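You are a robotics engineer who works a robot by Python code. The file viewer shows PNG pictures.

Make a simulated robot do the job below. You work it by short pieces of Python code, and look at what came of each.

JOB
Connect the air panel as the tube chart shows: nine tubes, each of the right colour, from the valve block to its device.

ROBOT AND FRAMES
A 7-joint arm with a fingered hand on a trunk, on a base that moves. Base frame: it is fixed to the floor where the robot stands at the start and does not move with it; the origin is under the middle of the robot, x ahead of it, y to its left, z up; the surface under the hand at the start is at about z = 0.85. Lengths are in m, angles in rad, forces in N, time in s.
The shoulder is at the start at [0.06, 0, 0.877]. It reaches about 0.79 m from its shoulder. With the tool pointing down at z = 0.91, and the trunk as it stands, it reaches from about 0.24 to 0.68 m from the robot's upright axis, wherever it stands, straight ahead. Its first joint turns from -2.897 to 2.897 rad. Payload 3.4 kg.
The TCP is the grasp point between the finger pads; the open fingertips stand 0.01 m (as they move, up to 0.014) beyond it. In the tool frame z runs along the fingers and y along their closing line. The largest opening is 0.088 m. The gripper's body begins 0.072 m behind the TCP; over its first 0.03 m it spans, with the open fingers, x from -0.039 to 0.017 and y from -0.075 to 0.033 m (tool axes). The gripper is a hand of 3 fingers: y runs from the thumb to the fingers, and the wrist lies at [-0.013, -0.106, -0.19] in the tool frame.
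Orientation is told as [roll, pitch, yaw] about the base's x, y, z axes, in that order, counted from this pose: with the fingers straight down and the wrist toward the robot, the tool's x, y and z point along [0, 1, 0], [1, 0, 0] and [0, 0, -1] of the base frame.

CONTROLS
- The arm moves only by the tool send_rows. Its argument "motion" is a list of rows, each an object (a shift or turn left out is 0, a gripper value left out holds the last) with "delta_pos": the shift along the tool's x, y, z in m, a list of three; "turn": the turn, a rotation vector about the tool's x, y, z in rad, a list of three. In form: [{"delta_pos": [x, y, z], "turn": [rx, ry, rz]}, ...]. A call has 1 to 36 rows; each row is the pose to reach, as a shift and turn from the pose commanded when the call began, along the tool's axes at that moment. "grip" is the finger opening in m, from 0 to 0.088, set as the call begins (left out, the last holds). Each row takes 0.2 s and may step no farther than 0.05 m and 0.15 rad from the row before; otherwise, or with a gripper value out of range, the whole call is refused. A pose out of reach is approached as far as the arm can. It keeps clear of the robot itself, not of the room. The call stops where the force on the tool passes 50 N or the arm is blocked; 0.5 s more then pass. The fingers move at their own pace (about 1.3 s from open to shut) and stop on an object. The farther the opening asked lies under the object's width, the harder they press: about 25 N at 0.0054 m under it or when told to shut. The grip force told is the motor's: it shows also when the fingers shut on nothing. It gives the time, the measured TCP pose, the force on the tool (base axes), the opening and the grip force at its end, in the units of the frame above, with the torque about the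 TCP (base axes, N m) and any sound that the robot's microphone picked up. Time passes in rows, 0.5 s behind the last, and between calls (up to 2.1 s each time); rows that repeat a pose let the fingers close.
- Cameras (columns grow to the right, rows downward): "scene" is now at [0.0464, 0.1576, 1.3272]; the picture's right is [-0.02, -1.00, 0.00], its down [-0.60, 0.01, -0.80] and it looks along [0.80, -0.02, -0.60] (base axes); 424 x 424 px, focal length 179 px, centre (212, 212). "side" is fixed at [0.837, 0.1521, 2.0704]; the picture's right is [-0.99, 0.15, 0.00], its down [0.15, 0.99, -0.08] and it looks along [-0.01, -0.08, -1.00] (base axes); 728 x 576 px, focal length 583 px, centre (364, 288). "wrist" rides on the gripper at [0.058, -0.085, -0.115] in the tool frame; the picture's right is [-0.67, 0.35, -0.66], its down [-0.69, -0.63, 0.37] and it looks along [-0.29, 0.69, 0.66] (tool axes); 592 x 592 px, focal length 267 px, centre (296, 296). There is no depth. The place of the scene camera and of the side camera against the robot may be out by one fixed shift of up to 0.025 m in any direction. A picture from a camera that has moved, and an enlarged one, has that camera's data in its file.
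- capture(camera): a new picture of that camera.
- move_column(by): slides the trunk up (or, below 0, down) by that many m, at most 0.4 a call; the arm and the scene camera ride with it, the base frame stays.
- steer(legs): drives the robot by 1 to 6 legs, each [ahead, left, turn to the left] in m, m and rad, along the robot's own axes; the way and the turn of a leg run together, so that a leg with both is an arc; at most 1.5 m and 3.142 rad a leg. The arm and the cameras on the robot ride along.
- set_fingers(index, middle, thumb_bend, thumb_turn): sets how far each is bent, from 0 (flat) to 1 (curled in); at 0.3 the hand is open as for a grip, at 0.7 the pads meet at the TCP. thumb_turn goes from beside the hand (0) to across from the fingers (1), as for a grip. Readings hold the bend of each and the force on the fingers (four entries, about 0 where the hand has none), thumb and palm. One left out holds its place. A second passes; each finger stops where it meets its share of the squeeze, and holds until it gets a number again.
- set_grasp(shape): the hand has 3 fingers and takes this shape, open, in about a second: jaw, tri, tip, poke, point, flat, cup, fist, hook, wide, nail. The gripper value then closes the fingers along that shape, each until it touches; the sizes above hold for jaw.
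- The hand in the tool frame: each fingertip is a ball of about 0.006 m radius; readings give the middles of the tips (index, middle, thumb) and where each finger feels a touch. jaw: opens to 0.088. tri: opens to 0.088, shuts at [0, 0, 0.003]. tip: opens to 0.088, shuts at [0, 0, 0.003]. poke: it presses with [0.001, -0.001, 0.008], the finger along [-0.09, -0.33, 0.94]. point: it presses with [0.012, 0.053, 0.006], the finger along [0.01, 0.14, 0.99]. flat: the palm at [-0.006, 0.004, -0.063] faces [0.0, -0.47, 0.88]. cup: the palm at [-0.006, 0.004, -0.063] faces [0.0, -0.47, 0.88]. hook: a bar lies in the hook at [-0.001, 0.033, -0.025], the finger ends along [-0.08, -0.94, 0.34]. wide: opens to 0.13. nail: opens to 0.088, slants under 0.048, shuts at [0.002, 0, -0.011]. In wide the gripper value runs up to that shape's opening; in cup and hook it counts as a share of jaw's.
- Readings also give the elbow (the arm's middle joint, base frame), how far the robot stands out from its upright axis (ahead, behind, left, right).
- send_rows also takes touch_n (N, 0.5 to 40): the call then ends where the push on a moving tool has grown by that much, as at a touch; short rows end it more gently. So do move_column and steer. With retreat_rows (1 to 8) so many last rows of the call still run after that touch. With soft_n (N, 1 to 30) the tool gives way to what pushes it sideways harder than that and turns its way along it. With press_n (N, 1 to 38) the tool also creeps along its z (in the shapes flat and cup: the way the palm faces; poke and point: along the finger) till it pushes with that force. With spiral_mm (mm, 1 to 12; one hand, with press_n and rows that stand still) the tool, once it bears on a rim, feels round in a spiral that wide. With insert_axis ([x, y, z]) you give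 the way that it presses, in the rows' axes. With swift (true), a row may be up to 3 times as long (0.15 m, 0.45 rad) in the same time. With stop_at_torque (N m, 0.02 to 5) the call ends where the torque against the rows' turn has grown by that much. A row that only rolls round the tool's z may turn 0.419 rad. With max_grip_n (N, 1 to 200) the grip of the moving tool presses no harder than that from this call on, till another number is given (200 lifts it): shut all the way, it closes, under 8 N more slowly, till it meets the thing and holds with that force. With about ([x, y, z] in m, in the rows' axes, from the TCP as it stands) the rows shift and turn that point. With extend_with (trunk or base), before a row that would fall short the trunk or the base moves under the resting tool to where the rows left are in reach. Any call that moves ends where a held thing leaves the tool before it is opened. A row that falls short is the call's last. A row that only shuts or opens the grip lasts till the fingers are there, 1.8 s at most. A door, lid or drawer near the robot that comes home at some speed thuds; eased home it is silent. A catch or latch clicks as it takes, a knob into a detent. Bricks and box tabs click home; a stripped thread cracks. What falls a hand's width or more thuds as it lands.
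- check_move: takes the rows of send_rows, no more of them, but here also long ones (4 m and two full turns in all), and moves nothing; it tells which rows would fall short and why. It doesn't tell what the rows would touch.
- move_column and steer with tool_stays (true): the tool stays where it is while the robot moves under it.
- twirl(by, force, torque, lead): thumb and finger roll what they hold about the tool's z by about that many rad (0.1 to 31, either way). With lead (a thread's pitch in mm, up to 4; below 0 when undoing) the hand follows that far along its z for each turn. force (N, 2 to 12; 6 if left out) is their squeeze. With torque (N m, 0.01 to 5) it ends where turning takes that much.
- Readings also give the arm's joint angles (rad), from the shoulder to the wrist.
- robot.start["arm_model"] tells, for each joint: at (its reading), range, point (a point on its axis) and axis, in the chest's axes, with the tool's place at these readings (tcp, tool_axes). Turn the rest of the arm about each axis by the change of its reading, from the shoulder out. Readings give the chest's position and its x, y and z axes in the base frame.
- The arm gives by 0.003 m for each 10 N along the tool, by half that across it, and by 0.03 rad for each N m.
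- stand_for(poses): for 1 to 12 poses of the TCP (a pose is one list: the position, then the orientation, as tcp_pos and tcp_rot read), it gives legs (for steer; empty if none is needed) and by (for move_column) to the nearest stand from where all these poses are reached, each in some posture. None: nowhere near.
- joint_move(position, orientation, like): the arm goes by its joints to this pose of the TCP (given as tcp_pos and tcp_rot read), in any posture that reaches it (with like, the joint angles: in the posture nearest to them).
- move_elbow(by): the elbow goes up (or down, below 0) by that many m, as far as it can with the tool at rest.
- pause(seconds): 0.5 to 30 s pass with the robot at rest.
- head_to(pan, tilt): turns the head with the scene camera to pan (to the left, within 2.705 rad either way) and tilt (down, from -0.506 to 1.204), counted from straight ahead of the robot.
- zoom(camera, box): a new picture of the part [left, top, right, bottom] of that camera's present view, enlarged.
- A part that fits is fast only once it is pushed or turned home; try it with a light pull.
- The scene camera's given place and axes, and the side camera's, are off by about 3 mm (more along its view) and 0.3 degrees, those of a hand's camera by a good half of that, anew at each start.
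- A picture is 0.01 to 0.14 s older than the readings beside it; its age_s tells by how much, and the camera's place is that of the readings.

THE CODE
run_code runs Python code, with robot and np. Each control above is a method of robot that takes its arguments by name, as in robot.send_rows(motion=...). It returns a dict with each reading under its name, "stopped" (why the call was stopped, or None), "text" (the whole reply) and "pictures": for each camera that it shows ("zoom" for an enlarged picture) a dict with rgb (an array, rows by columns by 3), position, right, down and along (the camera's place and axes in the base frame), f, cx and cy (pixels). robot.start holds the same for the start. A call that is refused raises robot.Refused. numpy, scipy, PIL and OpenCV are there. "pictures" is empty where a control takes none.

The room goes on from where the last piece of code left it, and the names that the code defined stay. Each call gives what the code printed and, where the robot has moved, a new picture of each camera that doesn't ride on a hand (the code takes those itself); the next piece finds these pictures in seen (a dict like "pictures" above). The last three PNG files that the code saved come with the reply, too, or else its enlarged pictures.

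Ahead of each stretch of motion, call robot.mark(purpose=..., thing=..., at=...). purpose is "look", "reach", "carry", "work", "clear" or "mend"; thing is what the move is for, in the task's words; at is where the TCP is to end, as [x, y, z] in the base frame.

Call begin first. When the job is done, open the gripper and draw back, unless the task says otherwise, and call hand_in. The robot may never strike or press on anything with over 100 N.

Request:
begin()

```text
The code runs in /workdir/runs/start0.
time: 0.0
tcp_pos: [0.3882, 0.4014, 0.9866]
tcp_rot: [0.0, 0.0, 0.002]
contact_force: [0.1, -0.9, 0.1]
wrist_torque: [0.03, 0.0, 0.02]
gripper_width: 0.0872
grasp_force: 0.1
shape: jaw
bend: [0.3, 0.3, 0.3, 0.97]
finger forces: [0.0, 0.1, 0.0, 0.1, 0.1, 0.1]
fingertips: [[0.0053, 0.0493, 0.002], [-0.0094, 0.0494, 0.0035], [0.0005, -0.0497, 0.0008]]
joint angles: [1.456, -0.798, 1.707, 0.96, 0.463, 1.374, 0.628]
elbow: [0.072, 0.1914, 1.0547]
trunk travel left (down, up): [-0.35, 0.24]
robot x, y, heading: [0.0026, -0.0026, 0.001]
stands out: [0.453, 0.245, 0.479, 0.238]
chest position: [-0.002, 0.0015, 0.8762]
chest axes: [[1.0, 0.0, 0.0006], [0.0, 1.0, -0.0013], [-0.0006, 0.0013, 1.0]]
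head pan, tilt: [-0.021, 0.639]
at 0 s; pictures: scene, side
```

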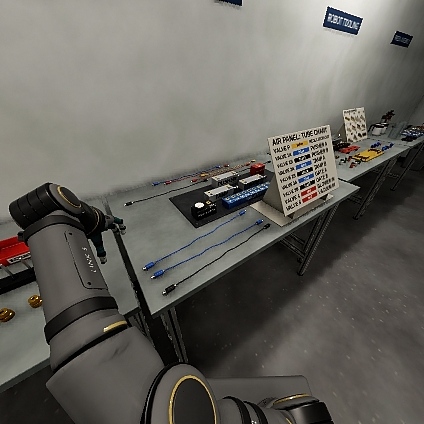

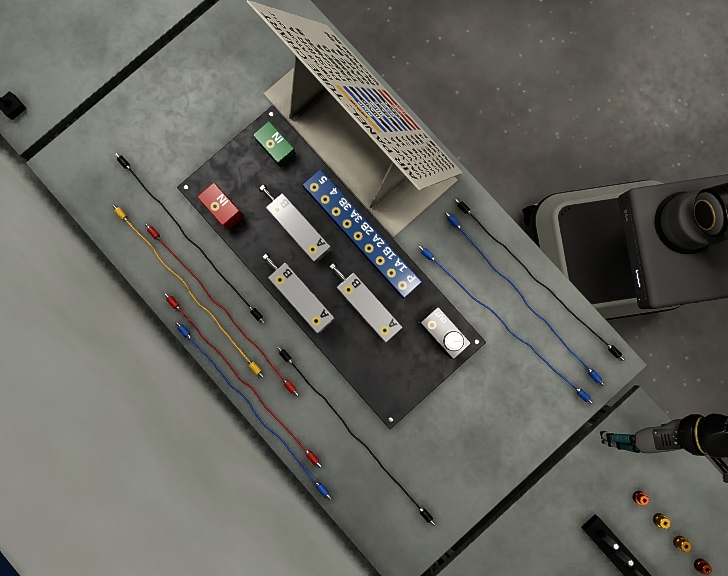

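```python
from PIL import Image
import json
print(robot.start.keys())
print(robot.start['arm_model'])
def sv(p,name):
    Image.fromarray(p['rgb']).save(name)
r=robot.zoom(camera='scene',box=[260,120,350,220])
print(r.keys()); p=r['pictures']['zoom']; print({k:v for k,v in p.items() if k!='rgb'},p['rgb'].shape)
sv(p,'chart.png')
r=robot.zoom(camera='scene',box=[170,150,280,240]); sv(r['pictures']['zoom'],'panel.png')
r=robot.zoom(camera='side',box=[170,100,490,440]); sv(r['pictures']['zoom'],'panel2.png')
print(r['text'])
```

```text
dict_keys(['stopped', 'text', 'time', 'tcp_pos', 'tcp_rot', 'contact_force', 'wrist_torque', 'gripper_width', 'grasp_force', 'shape', 'bend', 'finger forces', 'fingertips', 'joint angles', 'elbow', 'trunk travel left (down, up)', 'robot x, y, heading', 'stands out', 'chest position', 'chest axes', 'head pan, tilt', 'pictures', 'arm_model'])
{'at': [1.45473, -0.79692, 1.70606, 0.96063, 0.46286, 1.37375, 0.62902], 'range': [[-2.86234, 2.86234], [-1.46608, 2.05949], [-2.56563, 2.56563], [0.03491, 2.56563], [-2.86234, 2.86234], [-2.00713, 2.00713], [-3.00197, 3.00197]], 'point': [[0.0604, -0.001, -0.1532], [0.0605, -0.0012, 0.0003], [0.0541, 0.0542, 0.055], [0.0724, 0.1907, 0.1792], [0.1256, 0.2639, 0.2328], [0.2841, 0.3859, 0.3007], [0.3262, 0.386, 0.2448]], 'axis': [[-0.0006, 0.0013, -1.0], [0.9933, 0.1158, -0.0004], [-0.0824, 0.7095, 0.6999], [-0.2146, 0.6732, -0.7077], [0.7505, 0.5774, 0.3217], [-0.4711, 0.8086, -0.3523], [0.6015, 0.0023, -0.7989]], 'slides': [False, False, False, False, False, False, False], 'tcp': [0.3899, 0.399, 0.1109], 'tool_axes': [[-0.0013, 1.0, 0.0019], [1.0, 0.0013, -0.0004], [-0.0004, 0.0019, -1.0]]}
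dict_keys(['stopped', 'text', '4.24 times; it has an f, cx and cy of its own', 'pictures'])
{'position': array([0.0464, 0.1576, 1.3272]), 'right': array([-0.0208, -0.9998,  0.0013]), 'down': array([-0.5952,  0.0113, -0.8035]), 'along': array([ 0.8033, -0.0175, -0.5953]), 'f': 757.5, 'cx': -182.3, 'cy': 390.1, 'age_s': 0.132} (424, 424, 3)
1.69 times; it has an f, cx and cy of its own
at 0 s; pictures: chart.png, panel.png, panel2.png
```

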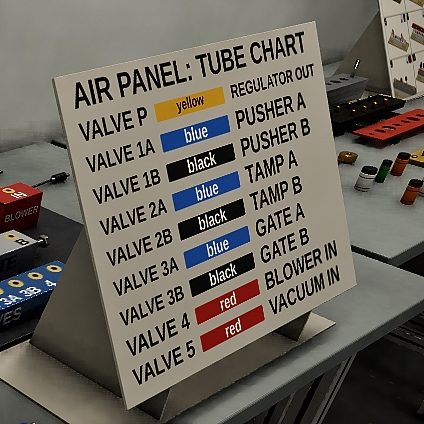

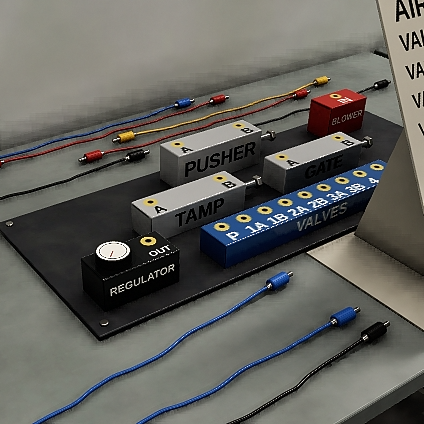

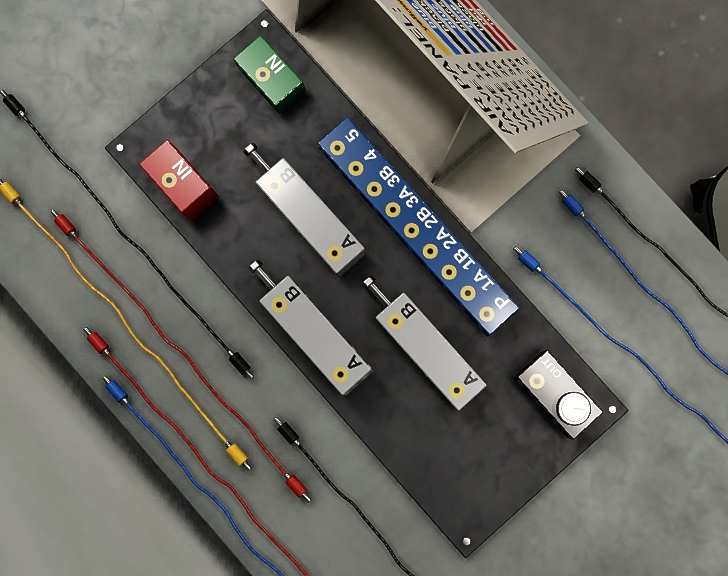

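```python
def Z(cam,box,name=None):
    r=robot.zoom(camera=cam,box=box); p=r['pictures']['zoom']
    if name: sv(p,name)
    return p
a=Z('side',[400,180,520,280],'a.png')
b=Z('side',[340,240,480,360],'b.png')
c=Z('scene',[135,245,195,305],'c.png')
print({k:v for k,v in a.items() if k!='rgb'},a['rgb'].shape)
print({k:v for k,v in robot.start['pictures']['side'].items() if k!='rgb'})
```

```text
{'position': array([0.837 , 0.1521, 2.0704]), 'right': array([-0.9891,  0.1473,  0.    ]), 'down': array([ 0.1469,  0.9859, -0.0803]), 'along': array([-0.0118, -0.0794, -0.9968]), 'f': 3359.1, 'cx': -189.0, 'cy': 622.1, 'age_s': 0.114} (576, 728, 3)
{'position': array([0.837 , 0.1521, 2.0704]), 'right': array([-0.9891,  0.1473,  0.    ]), 'down': array([ 0.1469,  0.9859, -0.0803]), 'along': array([-0.0118, -0.0794, -0.9968]), 'f': 583.2, 'cx': 364.0, 'cy': 288.0, 'age_s': 0.114}
at 0 s; pictures: a.png, b.png, c.png
```

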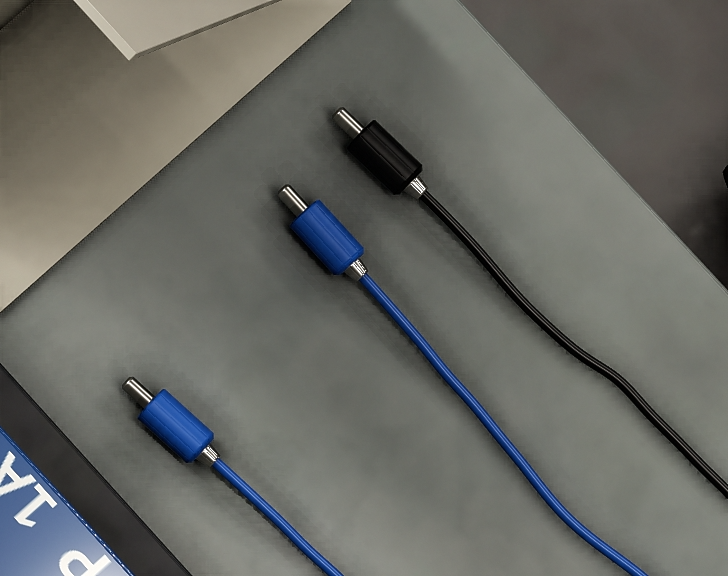

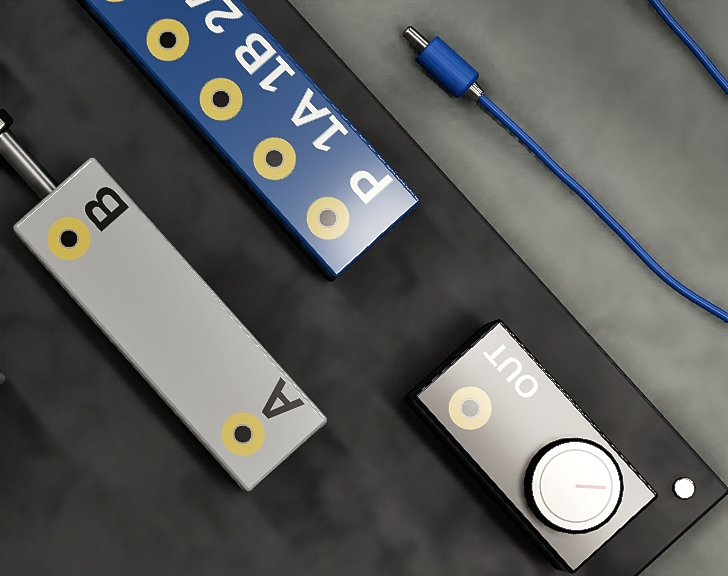

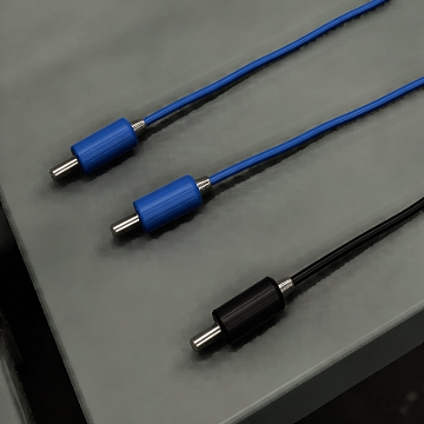

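```python
w=robot.capture(camera='wrist'); pw0=w['pictures']['wrist']; sv(pw0,'a.png')
print(w['text']); print({k:v for k,v in pw0.items() if k!='rgb'})
hs=Z('side',[585,400,685,480],'b.png')
hc=Z('scene',[70,200,140,270],'c.png')
```

```text
taken
{'position': array([0.3037, 0.4605, 1.1018]), 'right': array([ 0.3487, -0.6684,  0.657 ]), 'down': array([-0.6277, -0.6871, -0.3659]), 'along': array([ 0.696 , -0.2848, -0.6592]), 'f': 266.6, 'cx': 296.0, 'cy': 296.0, 'age_s': 0.108}
at 0 s; pictures: a.png, b.png, c.png
```

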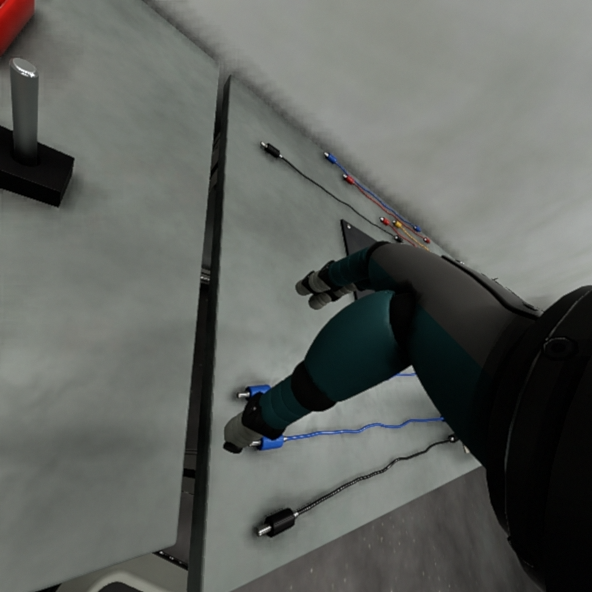

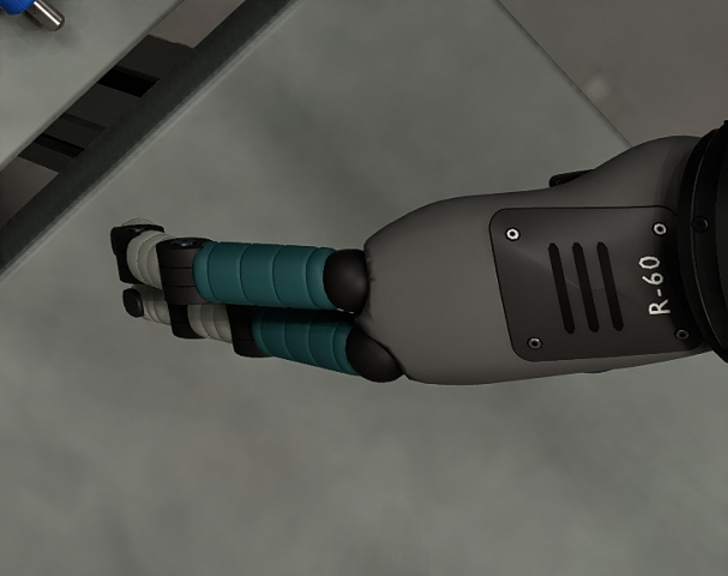

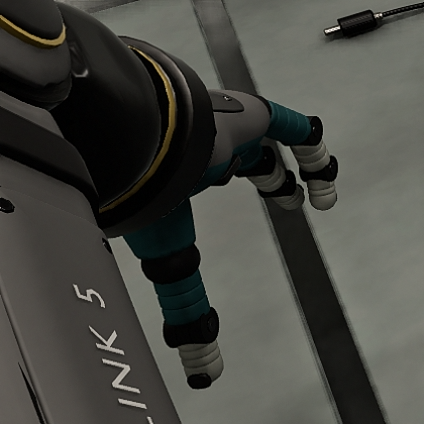

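```python
import cv2
from scipy.spatial.transform import Rotation as Rot
from scipy.optimize import least_squares
np.set_printoptions(precision=4,suppress=True,linewidth=150)
def ray(p,u,v):
    d=np.array(p['along'])+np.array(p['right'])*(u-p['cx'])/p['f']+np.array(p['down'])*(v-p['cy'])/p['f']
    return np.array(p['position'],float),d/np.linalg.norm(d)
def proj(p,X):
    X=np.atleast_2d(X)-np.array(p['position'])
    z=X@np.array(p['along'])
    o=np.stack([p['cx']+p['f']*(X@np.array(p['right']))/z,p['cy']+p['f']*(X@np.array(p['down']))/z],1)
    return o[0] if len(o)==1 else o
def onz(p,u,v,z):
    o,d=ray(p,u,v); return o+d*(z-o[2])/d[2]
def tri(rays):
    A=np.zeros((3,3));b=np.zeros(3)
    for o,d in rays:
        M=np.eye(3)-np.outer(d,d);A+=M;b+=M@o
    X=np.linalg.solve(A,b)
    return X,[np.linalg.norm(np.cross(X-o,d)) for o,d in rays]
def rings(p,minA=40):
    im=p['rgb'].astype(int)
    m=((im[...,0]-im[...,2]>35)&(im[...,1]-im[...,2]>25)&(im[...,1]>0.7*im[...,0])).astype(np.uint8)
    cs,_=cv2.findContours(m,cv2.RETR_EXTERNAL,cv2.CHAIN_APPROX_NONE)
    out=[]
    for c in cs:
        if cv2.contourArea(c)>minA and len(c)>8:
            e=cv2.fitEllipse(c); out.append((e[0][0]+.5,e[0][1]+.5,e[1][0],e[1][1]))
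    return out
ps1=Z('side',[190,120,370,262],'a.png')
ps2=Z('side',[270,215,450,357])
pc1=Z('scene',[190,160,275,225],'b.png')
for q in (ps1,ps2,pc1):
    print(q['f'])
    for x in rings(q): print(np.array(x))
```

```text
2358.6
[496.5156 524.6722  36.0715  36.3951]
[719.3246 519.6852  23.0408  34.1546]
[679.7463 470.1246  34.1446  34.653 ]
[635.4233 420.5939  34.0673  34.636 ]
[591.0328 371.2119  33.8325  34.4329]
[101.1532 349.9388  35.0939  35.8893]
[546.8048 322.041   33.5382  34.3776]
[502.8356 273.0314  33.4088  34.0973]
[324.7288  97.3679  33.7234  34.6072]
[723.2982   4.8991   9.4881  16.0058]
2358.6
[464.3999 467.7434  36.6472  36.9463]
[655.1926 446.4193  33.9622  34.5542]
[186.923  429.7823  37.3009  37.4981]
[317.5816 302.9768  36.5707  36.7971]
[535.7527 285.7398  33.8065  33.9804]
[ 40.0146 263.3134  36.8289  37.1721]
[490.8304 235.6394  34.3432  34.6986]
[445.821  185.4982  34.4894  34.9559]
[172.9137 140.5169  36.0778  36.2198]
[400.8904 135.5596  34.2869  34.6905]
[356.3209  85.8102  34.0387  34.6625]
[311.7789  36.3822  34.1649  34.4812]
[267.3949   1.8519   3.3063  22.8189]
891.2
[ 92.2038 262.1527  10.9272  20.5449]
[187.3063 243.8008   9.207   18.2034]
[215.5788 232.8495   8.9536  18.0424]
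[243.041  222.3659   8.3408  18.032 ]
[269.4763 212.1807   7.9263  17.0706]
[ 94.9702 211.9413  10.3581  19.3131]
[294.6636 202.3627   7.7605  16.6241]
[319.2259 192.977    7.0731  16.6814]
[342.8243 183.8277   6.9142  16.5097]
[184.7954 181.0725   9.1632  18.1091]
[365.7784 174.988    6.787   16.0635]
[388.0998 166.4877   6.137   15.9743]
[264.9395 153.5031   8.1308  17.0565]
[129.7071 136.9331   8.1596  16.9368]
[337.4103 128.7469   7.2569  16.5181]
[ 65.0404 124.7517   8.7532  22.0115]
[209.0632 112.9155   7.1783  16.3   ]
[334.3659  74.5564   4.2903  14.2253]
[191.0678  89.6735  10.9417 228.894 ]
[317.0113  52.836    7.8472  17.5216]
at 0 s; pictures: a.png, b.png
```

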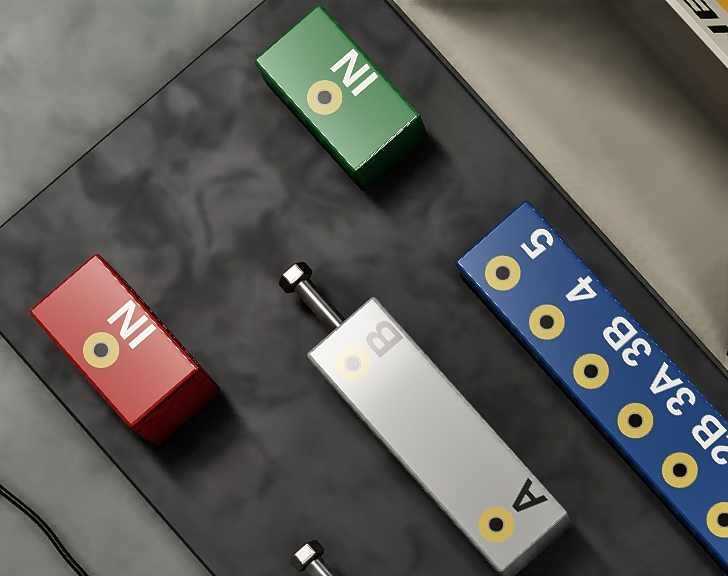

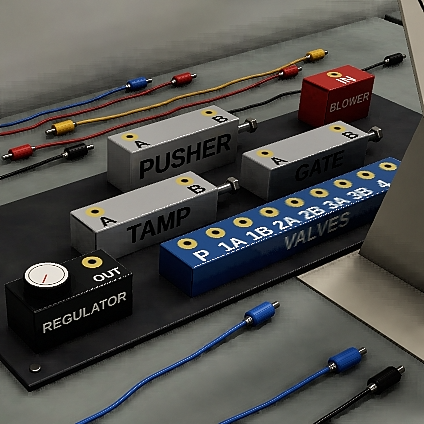

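```python
obs={'REG':[(ps2,655.19,446.42),(pc1,92.2,262.15)],
'P':[(ps2,535.75,285.74),(pc1,187.3,243.8)],
'1A':[(ps2,490.83,235.64),(pc1,215.58,232.85)],
'1B':[(ps2,445.82,185.5),(pc1,243.04,222.37)],
'2A':[(ps2,400.89,135.56),(pc1,269.48,212.18)],
'2B':[(ps2,356.32,85.81),(pc1,294.66,202.36)],
'3A':[(ps2,311.78,36.38),(pc1,319.23,192.98)],
'3B':[(ps1,591.03,371.21),(pc1,342.82,183.83)],
'4':[(ps1,546.8,322.04),(pc1,365.78,174.99)],
'5':[(ps1,502.84,273.03),(pc1,388.1,166.49)],
'TA':[(ps2,464.4,467.74),(pc1,94.97,211.94)],
'TB':[(ps2,317.58,302.98),(pc1,184.8,181.07)],
'PA':[(ps2,186.92,429.78),(pc1,129.7,136.93)],
'PB':[(ps2,40.01,263.31),(pc1,209.06,112.92)],
'GA':[(ps1,496.52,524.67),(pc1,264.94,153.5)],
'GB':[(ps1,352.5,363.3),(pc1,337.41,128.75)],
'BL':[(ps1,101.15,349.94),(pc1,334.37,74.56)]}
P0={}
for k,o in obs.items():
    X,e=tri([ray(*x) for x in o]); P0[k]=X; print(k,X,np.array(e))
print('vac',onz(ps1,324.73,97.37,0.9))
d=P0['5']-P0['P']; print(d,np.linalg.norm(d)/8,np.degrees(np.arctan2(d[1],d[0])))
```

```text
REG [0.6989 0.1558 0.8953] [0.003 0.003]
P [0.7448 0.0673 0.8843] [0.0033 0.0033]
1A [0.7635 0.0388 0.8844] [0.0033 0.0033]
1B [0.7822 0.0102 0.8844] [0.0032 0.0032]
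2A [ 0.801  -0.0184  0.8844] [0.0032 0.0032]
2B [ 0.8197 -0.0469  0.8845] [0.0033 0.0033]
3A [ 0.8384 -0.0754  0.8844] [0.0033 0.0033]
3B [ 0.8571 -0.1038  0.8845] [0.0033 0.0033]
4 [ 0.8758 -0.1324  0.8845] [0.0033 0.0033]
5 [ 0.8945 -0.161   0.8845] [0.0032 0.0032]
TA [0.7941 0.1525 0.8903] [0.0032 0.0032]
TB [0.8549 0.0601 0.8903] [0.0032 0.0032]
PA [0.9274 0.1139 0.9051] [0.0032 0.0032]
PB [0.988  0.0215 0.905 ] [0.0033 0.0033]
GA [ 0.9152 -0.0319  0.8904] [0.0033 0.0033]
GB [ 0.9761 -0.1244  0.8902] [0.0034 0.0034]
BL [ 1.0979 -0.146   0.9055] [0.0034 0.0034]
vac [ 0.9698 -0.2633  0.9   ]
[ 0.1497 -0.2282  0.0002] 0.03411500642532134 -56.74126176952954
at 0 s; pictures: none, as the robot has not moved
```

```python
pa=Z('side',[95,145,215,241],'a.png')
pb=Z('side',[150,280,310,406],'b.png')
pc=Z('side',[290,425,450,551],'c.png')
pd_=Z('side',[540,325,660,421])
pe=Z('side',[400,180,520,276])
```

```text
at 0 s; pictures: a.png, b.png, c.png
```

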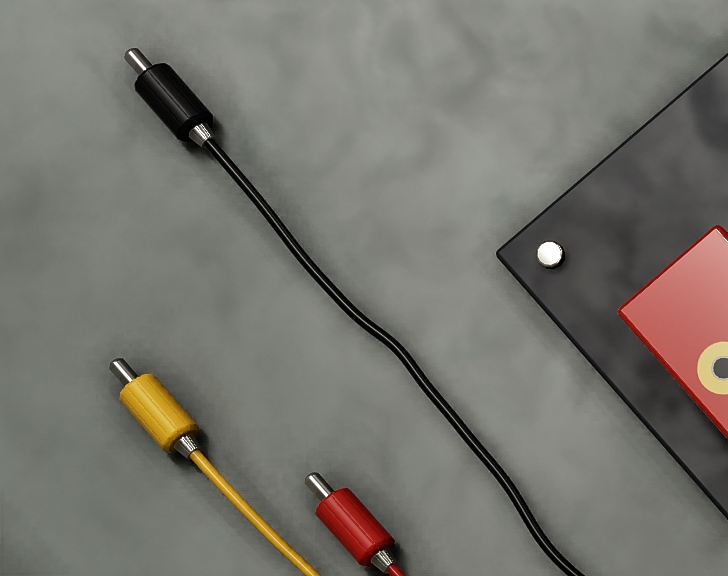

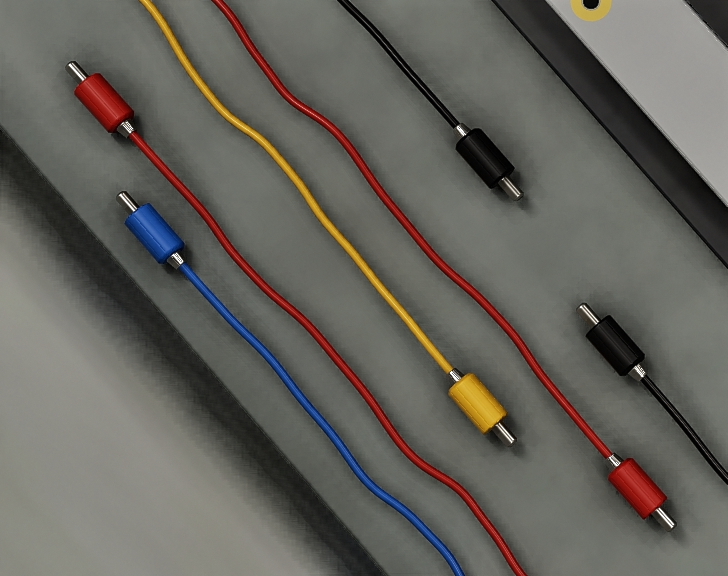

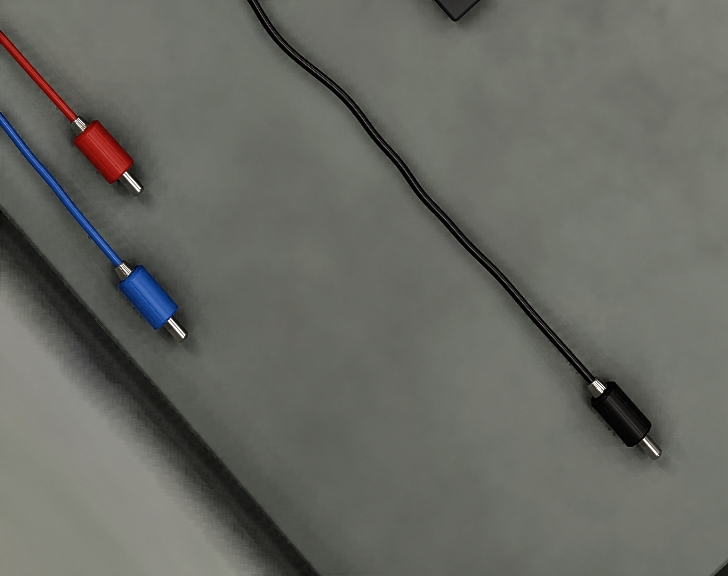

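```python
sv(pd_,'a.png')
pf=Z('scene',[130,180,370,420],'b.png')
pg=Z('side',[230,0,530,240],'c.png')
```

```text
at 0 s; pictures: a.png, b.png, c.png
```

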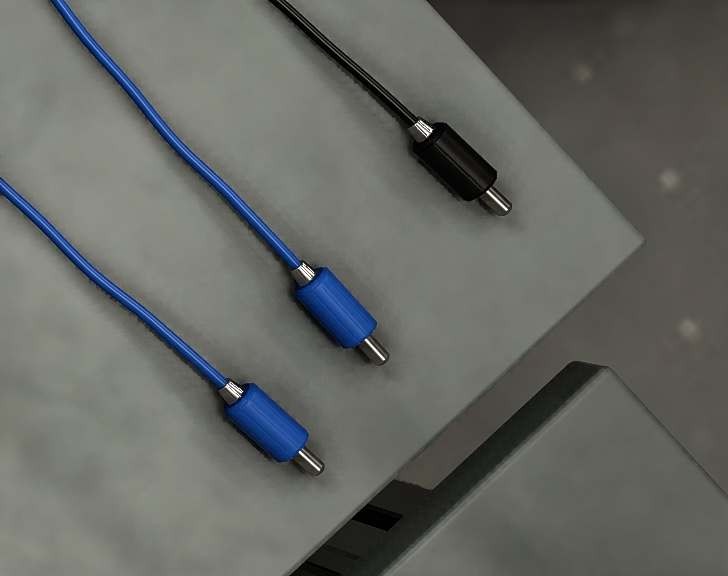

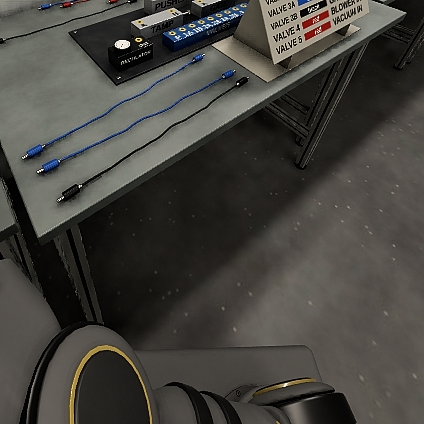

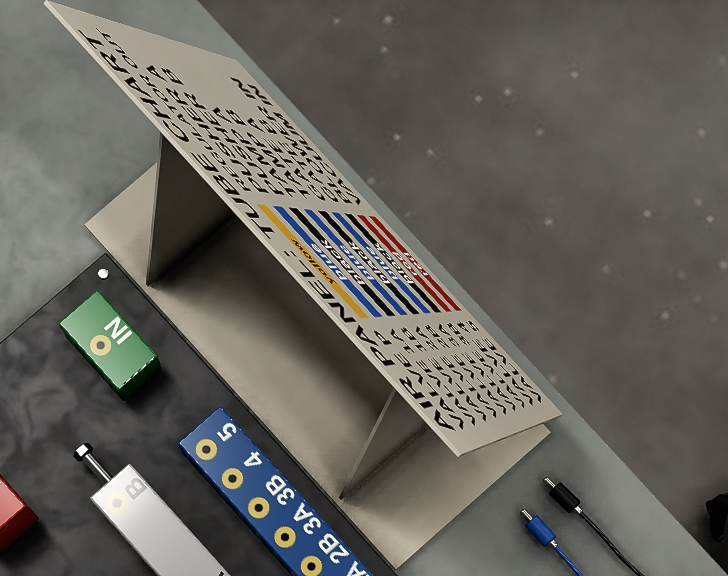

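```python
ang=np.arctan2(d[1],d[0])
U=np.array([np.cos(ang),np.sin(ang),0]);N=np.array([-np.sin(ang),np.cos(ang),0]);ZZ=np.array([0,0,1.])
O=np.array([P0['P'][0],P0['P'][1],0])
def pan(X): X=np.array(X)-O; return np.array([X@U,X@N,X[2]])
def base(p): return O+p[0]*U+p[1]*N+p[2]*ZZ
for k in P0: print(k,pan(P0[k]))
print('vac',pan(onz(ps1,324.73,97.37,0.895)))
# near plugs: tips and ferrule ends in side and scene
near={'bA_L':[(pd_,319,472),(c,52,175)],'bB_L':[(pd_,384,362),(c,113,233)],'kA_L':[(pd_,507,212),(c,193,347)],
'bA_Lf':[(pd_,226,385),(c,145,123)],'bB_Lf':[(pd_,299,264),(c,210,181)],'kA_Lf':[(pd_,417,122),(c,292,282)]}
for k,o in near.items():
    X,e=tri([ray(*x) for x in o]); print(k,X,pan(X),np.array(e))
wz=Z('wrist',[220,370,340,550],'a.png')
ch=Z('scene',[260,120,350,220])
cor={'TL':[(pg,459,454),(ch,53,79)],'TR':[(pg,48,1),(ch,316,17)],'BL':[(pg,561,415),(ch,128,407)],'BR':[(pg,236,59),(ch,357,284)]}
for k,o in cor.items():
    X,e=tri([ray(*x) for x in o]); print(k,X,pan(X),np.array(e))
S0=robot.start['pictures']['side']
for nm,uv in dict(front_left=(646,365),back_right=(25,160),back=(380,575),fr=(222,0),pl1=(177,187),pl2=(391,428),pl3=(485,342),pl4=(272,105),stand1=(394,236),stand2=(265,93),stand3=(457,180)).items():
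    print(nm,pan(onz(S0,*uv,0.845)))
print('robot',pan([0,0,0]))
```

```text
REG [-0.0992  0.0102  0.8953]
P [0.     0.     0.8843]
1A [ 0.034  -0.      0.8844]
1B [ 0.0683 -0.      0.8844]
2A [ 0.1025 -0.      0.8844]
2B [0.1365 0.     0.8845]
3A [0.1706 0.0001 0.8844]
3B [0.2047 0.0001 0.8845]
4 [0.2388 0.0001 0.8845]
5 [ 0.2729 -0.      0.8845]
TA [-0.0442  0.088   0.8903]
TB [0.0663 0.0881 0.8903]
PA [0.0611 0.1783 0.9051]
PB [0.1716 0.1783 0.905 ]
GA [0.1764 0.0881 0.8904]
GB [0.2871 0.0883 0.8902]
BL [0.372  0.1783 0.9055]
vac [0.4016 0.0063 0.895 ]
bA_L [0.3906 0.3639 0.8516] [-0.4423 -0.1335  0.8516] [0.0026 0.0026]
bB_L [0.3617 0.3302 0.851 ] [-0.43   -0.1762  0.851 ] [0.0024 0.0024]
kA_L [0.3106 0.286  0.8515] [-0.421  -0.2431  0.8515] [0.0026 0.0026]
bA_Lf [0.4174 0.3296 0.852 ] [-0.3989 -0.1299  0.852 ] [0.0022 0.0022]
bB_Lf [0.3854 0.2932 0.8526] [-0.386  -0.1767  0.8526] [0.0029 0.0029]
kA_Lf [0.3365 0.2509 0.8528] [-0.3775 -0.2407  0.8528] [0.0026 0.0026]
TL [ 0.7164 -0.0601  1.1575] [ 0.0909 -0.0936  1.1575] [0.0036 0.0036]
TR [ 0.9439 -0.4091  1.1633] [ 0.5075 -0.0947  1.1633] [0.0023 0.0023]
BL [ 0.5908 -0.1425  0.9006] [ 0.091  -0.2438  0.9006] [0.0026 0.0026]
BR [ 0.8204 -0.4951  0.9002] [ 0.5117 -0.2452  0.9002] [0.0034 0.0034]
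front_left [-0.4585 -0.2737  0.845 ]
back_right [0.7431 0.4174 0.845 ]
back [-0.404   0.4224  0.845 ]
fr [ 0.7341 -0.1316  0.845 ]
pl1 [0.481  0.2121 0.845 ]
pl2 [-0.2006  0.2096  0.845 ]
pl3 [-0.1998 -0.0555  0.845 ]
pl4 [ 0.482  -0.0578  0.845 ]
stand1 [ 0.0935 -0.0633  0.845 ]
stand2 [ 0.5123 -0.0641  0.845 ]
stand3 [ 0.0938 -0.2449  0.845 ]
robot [-0.3522 -0.6597  0.    ]
at 0 s; pictures: a.png
```

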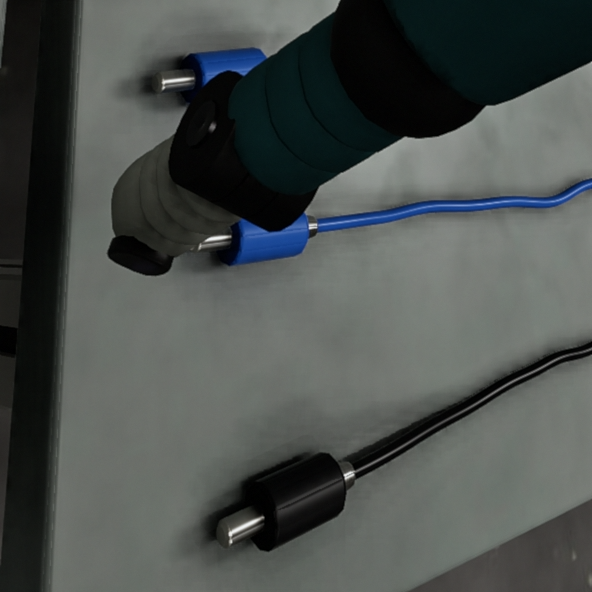

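```python
zp=0.852
ends={ # tip, ferrule end
'bA_R':(a,(128,381),(216,461)),'bB_R':(a,(283,189),(364,277)),'kA_R':(a,(339,111),(425,194)),
'bA_L':(pd_,(320,472),(226,385)),'bB_L':(pd_,(385,362),(299,264)),'kA_L':(pd_,(507,212),(417,122)),
'kB_R':(pa,(130,51),(207,143)),'y_R':(pa,(115,361),(194,454)),'rA_R':(pa,(311,476),(389,569)),
'rB_R':(pb,(70,64),(132,134)),'bC_R':(pb,(121,194),(181,266)),'kB_L':(pb,(519,197),(457,125)),'y_L':(pb,(511,441),(451,370)),'kC_R':(pb,(583,306),(644,377)),'rA_L':(pb,(672,526),(610,455)),
'rB_L':(pc,(140,190),(75,119)),'bC_L':(pc,(184,336),(119,264)),'kC_L':(pc,(658,455),(593,381))}
PL={}
for k,(q,t,f) in ends.items():
    T=pan(onz(q,*t,zp));F=pan(onz(q,*f,zp));dd=T-F
    PL[k]=(T,F); print(k,T,F,round(np.linalg.norm(dd),4),round(np.degrees(np.arctan2(dd[1],dd[0])),1))
Z('side',[520,150,728,330],'a.png')
Z('side',[600,380,728,500],'b.png')
print(proj(S0,[0.3037,0.4605,1.1018]))
X,e=tri([ray(pd_,507,212),ray(wz,222,533)]);print(X,e)
X,e=tri([ray(c,193,347),ray(wz,222,533)]);print(X,e)
X,e=tri([ray(pd_,319,472),ray(wz,157,83)]);print(X,e)
X,e=tri([ray(c,52,175),ray(wz,157,83)]);print(X,e)
```

```text
bA_R [ 0.0417 -0.0872  0.852 ] [-0.0016 -0.0914  0.852 ] 0.0435 5.5
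bB_R [ 0.0566 -0.1775  0.852 ] [ 0.0126 -0.1776  0.852 ] 0.044 0.2
kA_R [ 0.0644 -0.2126  0.852 ] [ 0.0204 -0.2152  0.852 ] 0.044 3.5
bA_L [-0.4398 -0.1344  0.852 ] [-0.3968 -0.1306  0.852 ] 0.0432 -175.0
bB_L [-0.4275 -0.1769  0.852 ] [-0.3835 -0.1778  0.852 ] 0.0441 178.7
kA_L [-0.4184 -0.2438  0.852 ] [-0.3753 -0.242   0.852 ] 0.0432 -177.6
kB_R [0.6204 0.2618 0.852 ] [0.5766 0.2628 0.852 ] 0.0439 -1.3
y_R [0.5379 0.3374 0.852 ] [0.4937 0.3379 0.852 ] 0.0441 -0.7
rA_R [0.4602 0.3122 0.852 ] [0.4166 0.313  0.852 ] 0.0436 -1.1
rB_R [0.3207 0.3768 0.852 ] [0.2771 0.3764 0.852 ] 0.0436 0.6
bC_R [0.2595 0.3979 0.852 ] [0.2161 0.3987 0.852 ] 0.0434 -1.0
kB_L [0.137  0.2626 0.852 ] [0.1809 0.2623 0.852 ] 0.0439 179.5
y_L [0.0556 0.338  0.852 ] [0.0981 0.3374 0.852 ] 0.0425 179.2
kC_R [0.0799 0.2734 0.852 ] [0.0371 0.2738 0.852 ] 0.0428 -0.5
rA_L [-0.0219  0.3085  0.852 ] [0.0209 0.3085 0.852 ] 0.0428 -180.0
rB_L [-0.1616  0.3681  0.852 ] [-0.1186  0.3693  0.852 ] 0.043 -178.5
bC_L [-0.2227  0.3957  0.852 ] [-0.1797  0.3966  0.852 ] 0.043 -178.8
kC_L [-0.4022  0.2722  0.852 ] [-0.3591  0.2723  0.852 ] 0.0431 -179.9
[716.7091 474.8397]
[0.3206 0.2835 0.8657] [np.float64(0.003464331902691961), np.float64(0.003464331902692004)]
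[0.3167 0.2848 0.8564] [np.float64(0.008547316737585627), np.float64(0.00854731673758571)]
[0.3987 0.3603 0.8677] [np.float64(0.0022078572978235554), np.float64(0.002207857297823542)]
[0.3951 0.3626 0.8588] [np.float64(0.008378657070106276), np.float64(0.008378657070106365)]
at 0 s; pictures: a.png, b.png
```

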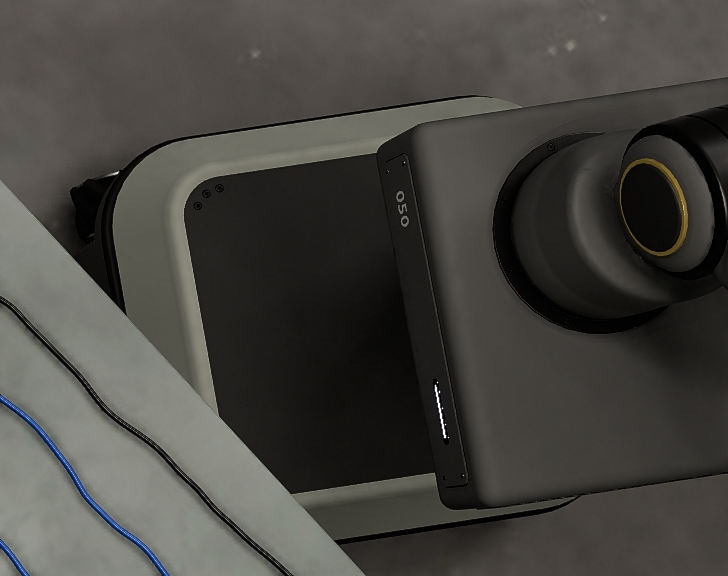

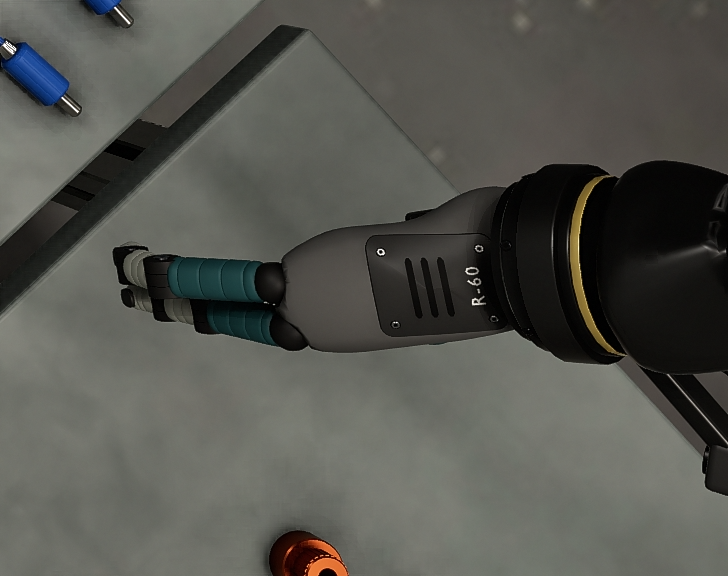

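```python
R0=np.array([[0,1,0],[1,0,0],[0,0,-1.]]).T
def rpy2R(r): return Rot.from_euler('xyz',r).as_matrix()@R0
def R2rpy(R): return Rot.from_matrix(R@R0.T).as_euler('xyz')
AM=robot.start['arm_model']
q0=np.array(AM['at']);QR=np.array(AM['range']);JP=np.array(AM['point']);JA=np.array(AM['axis']);JA/=np.linalg.norm(JA,axis=1)[:,None]
T0=np.array(AM['tcp']);RT0=Rot.from_matrix(np.array(AM['tool_axes']).T).as_matrix()
def rod(a,t):
    K=np.array([[0,-a[2],a[1]],[a[2],0,-a[0]],[-a[1],a[0],0]]);return np.eye(3)+np.sin(t)*K+(1-np.cos(t))*K@K
def fk(q):
    R=np.eye(3);t=np.zeros(3);pts=[];ax=[]
    for i in range(7):
        pts.append(R@JP[i]+t);ax.append(R@JA[i])
        Ri=rod(JA[i],q[i]-q0[i]); t=t+R@(JP[i]-Ri@JP[i]); R=R@Ri
    return R@T0+t,R@RT0,np.array(pts),np.array(ax)
print(fk(np.zeros(7)))
s=robot.start; Rs=rpy2R(s['tcp_rot']); tips=np.array(s['tcp_pos'])+np.array(s['fingertips'])@Rs.T
print(tips)
print(proj(hc,tips),proj(hs,tips),proj(pw0,tips))
def mkR(zdir,ydir):
    z=np.array(zdir,float);z/=np.linalg.norm(z);y=np.array(ydir,float);y-=z*(y@z);y/=np.linalg.norm(y);return np.stack([np.cross(y,z),y,z],1)
th=np.radians(55)
for nm,pp,sg in [('bC_L',[-0.2,0.396,0.86],-1),('bC_R',[0.237,0.398,0.86],1),('kC_L',[-0.38,0.272,0.86],-1),('kB_L',[0.16,0.262,0.86],-1)]:
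    R=mkR(sg*U*np.cos(th)-ZZ*np.sin(th),N)
    r=robot.stand_for(poses=[list(base(pp))+list(R2rpy(R))]); print(nm,r['text'])
print(r.keys())
```

```text
(array([0.0907, 0.0105, 0.7866]), array([[-0.0001, -0.7982,  0.6024],
       [ 1.    , -0.0009, -0.0011],
       [ 0.0014,  0.6024,  0.7982]]), array([[ 0.0604, -0.001 , -0.1532],
       [ 0.0605, -0.0012,  0.0003],
       [ 0.0606, -0.0013,  0.0784],
       [ 0.0949, -0.0014,  0.2607],
       [ 0.0607, -0.0016,  0.3601],
       [ 0.0609, -0.0019,  0.5713],
       [ 0.061 , -0.002 ,  0.6413]]), array([[-0.0006,  0.0013, -1.    ],
       [ 0.    ,  1.    ,  0.0013],
       [ 0.0006, -0.0013,  1.    ],
       [-0.0001,  1.    ,  0.0013],
       [ 0.0007, -0.0013,  1.    ],
       [-0.    ,  1.    ,  0.0013],
       [ 0.0007, -0.0014,  1.    ]]))
[[0.4375 0.4068 0.9846]
 [0.4376 0.3921 0.9831]
 [0.3385 0.4018 0.9858]]
[[317.2024 168.1624]
 [349.3977 169.9517]
 [234.4699 330.3109]] [[115.7649 294.1172]
 [102.5243 235.0274]
 [497.5169 216.7553]] [[303.9633 289.9724]
 [316.1497 304.8944]
 [239.5875 434.3658]]
bC_L legs: [[0.45, 0.0, 0.0], [0.0, 0.0, 0.524]]
by: 0.0
bC_R legs: [[0.6, -0.225, 0.0], [0.0, 0.0, 0.524]]
by: 0.0
kC_L legs: [[0.45, 0.0, 0.0], [0.0, 0.0, 0.524]]
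by: 0.0
kB_L legs: [[0.6, -0.3, 0.0], [0.0, 0.0, 0.262]]
by: 0.0
dict_keys(['stopped', 'text', 'legs', 'by', 'pictures'])
at 0 s; pictures: scene, side
```

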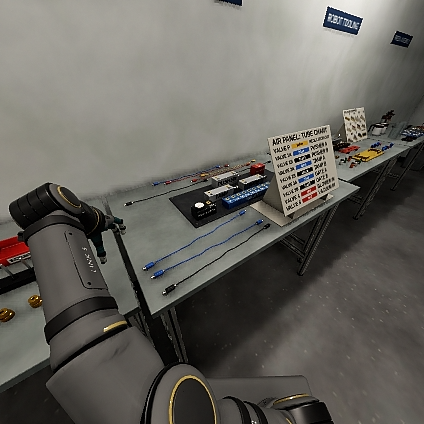

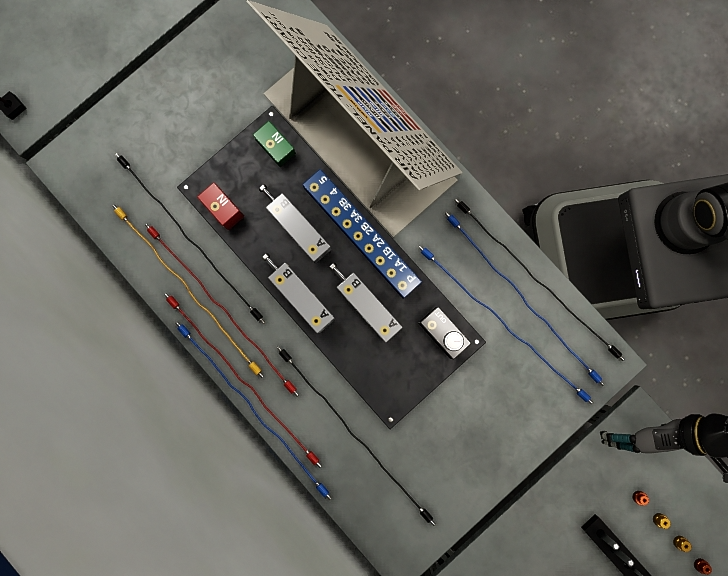

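```python
def shifted(p,s):
    q=dict(p);q['position']=np.array(p['position'])+s;return q
def res(s):
    r=[]
    for p,i,uv in [(hc,2,(201,370)),(hc,1,(323,195)),(hc,0,(290,196)),(hs,0,(143,303)),(hs,1,(129,245))]:
        o,dd=ray(shifted(p,s),*uv); r+=list(np.cross(tips[i]-o,dd))
    return np.array(r)
sol=least_squares(res,np.zeros(3));print(sol.x,sol.fun)
SH=sol.x
for q in [[(pd_,507,212),(c,193,347),(wz,222,533)],[(pd_,319,472),(c,52,175),(wz,157,83)]]:
    print(tri([ray(shifted(x[0],SH) if x[0] is not wz else wz,*x[1:]) for x in q]))
pz=Z('side',[520,150,728,330])
for uv in [(416,123),(483,506),(378,152),(441,498)]:
    print([onz(shifted(pz,SH),*uv,z) for z in (0.70,0.65,0.6)])
X,e=tri([ray(shifted(pz,SH),416,123),ray(shifted(pf,SH),308,347)]);print('chest corner',X,e)
for uv in [(120,175),(128,320),(75,200)]:
    print([onz(shifted(pz,SH),*uv,z) for z in (0.3,0.2,0.1)])
Z('scene',[140,280,220,380],'a.png')
Z('scene',[260,180,360,290],'b.png')
Z('wrist',[0,440,300,592],'c.png')
```

```text
[ 0.0108 -0.0083  0.0079] [ 0.0011  0.0015  0.002   0.0019 -0.0013  0.0012  0.0016 -0.0002  0.0016 -0.003  -0.0014  0.0008 -0.0029 -0.0016  0.0007]
(array([0.3225, 0.2785, 0.8574]), [np.float64(0.0034002468191517343), np.float64(0.0022695345567758708), np.float64(0.0019565237325137683)])
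(array([0.4025, 0.3566, 0.8583]), [np.float64(0.0034969218776661056), np.float64(0.0020256358236710593), np.float64(0.002039703514684526)])
[array([ 0.1624, -0.1092,  0.7   ]), array([ 0.1376, -0.1183,  0.65  ]), array([ 0.1127, -0.1275,  0.6   ])]
[array([0.1664, 0.1813, 0.7   ]), array([0.1416, 0.1827, 0.65  ]), array([0.1169, 0.184 , 0.6   ])]
[array([ 0.1947, -0.0916,  0.7   ]), array([ 0.171 , -0.1001,  0.65  ]), array([ 0.1473, -0.1087,  0.6   ])]
[array([0.196 , 0.1709, 0.7   ]), array([0.1723, 0.1719, 0.65  ]), array([0.1487, 0.1729, 0.6   ])]
chest corner [ 0.1704 -0.1016  0.711 ] [np.float64(0.005715230987171688), np.float64(0.005715230987171745)]
[array([ 0.2561, -0.1744,  0.3   ]), array([ 0.2228, -0.1923,  0.2   ]), array([ 0.1895, -0.2102,  0.1   ])]
[array([ 0.2727, -0.0339,  0.3   ]), array([ 0.2403, -0.0439,  0.2   ]), array([ 0.208 , -0.0539,  0.1   ])]
[array([ 0.3033, -0.1567,  0.3   ]), array([ 0.2726, -0.1736,  0.2   ]), array([ 0.242 , -0.1904,  0.1   ])]
at 0 s; pictures: a.png, b.png, c.png
```

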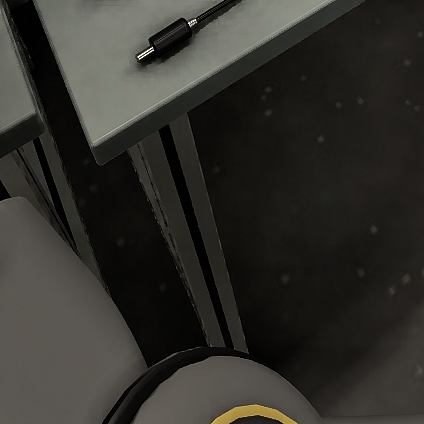

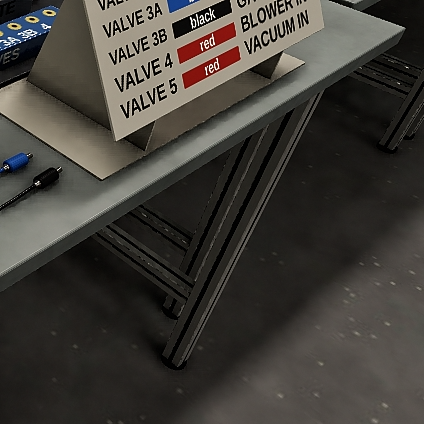

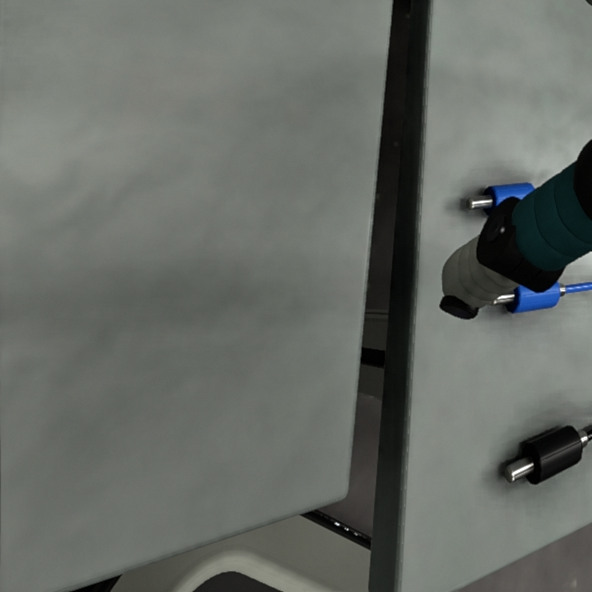

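```python
SH=np.array([0.0112,-0.0078,0.0066])
O=np.array([P0['P'][0]+SH[0],P0['P'][1]+SH[1],0])
def ZS(cam,box,name=None):
    p=Z(cam,box,name)
    return shifted(p,SH) if cam!='wrist' else p
w1=ZS('side',[0,120,140,230],'a.png')
w2=ZS('scene',[95,170,175,230],'b.png')
w3=ZS('wrist',[190,30,370,210],'c.png')
```

```text
at 0 s; pictures: a.png, b.png, c.png
```

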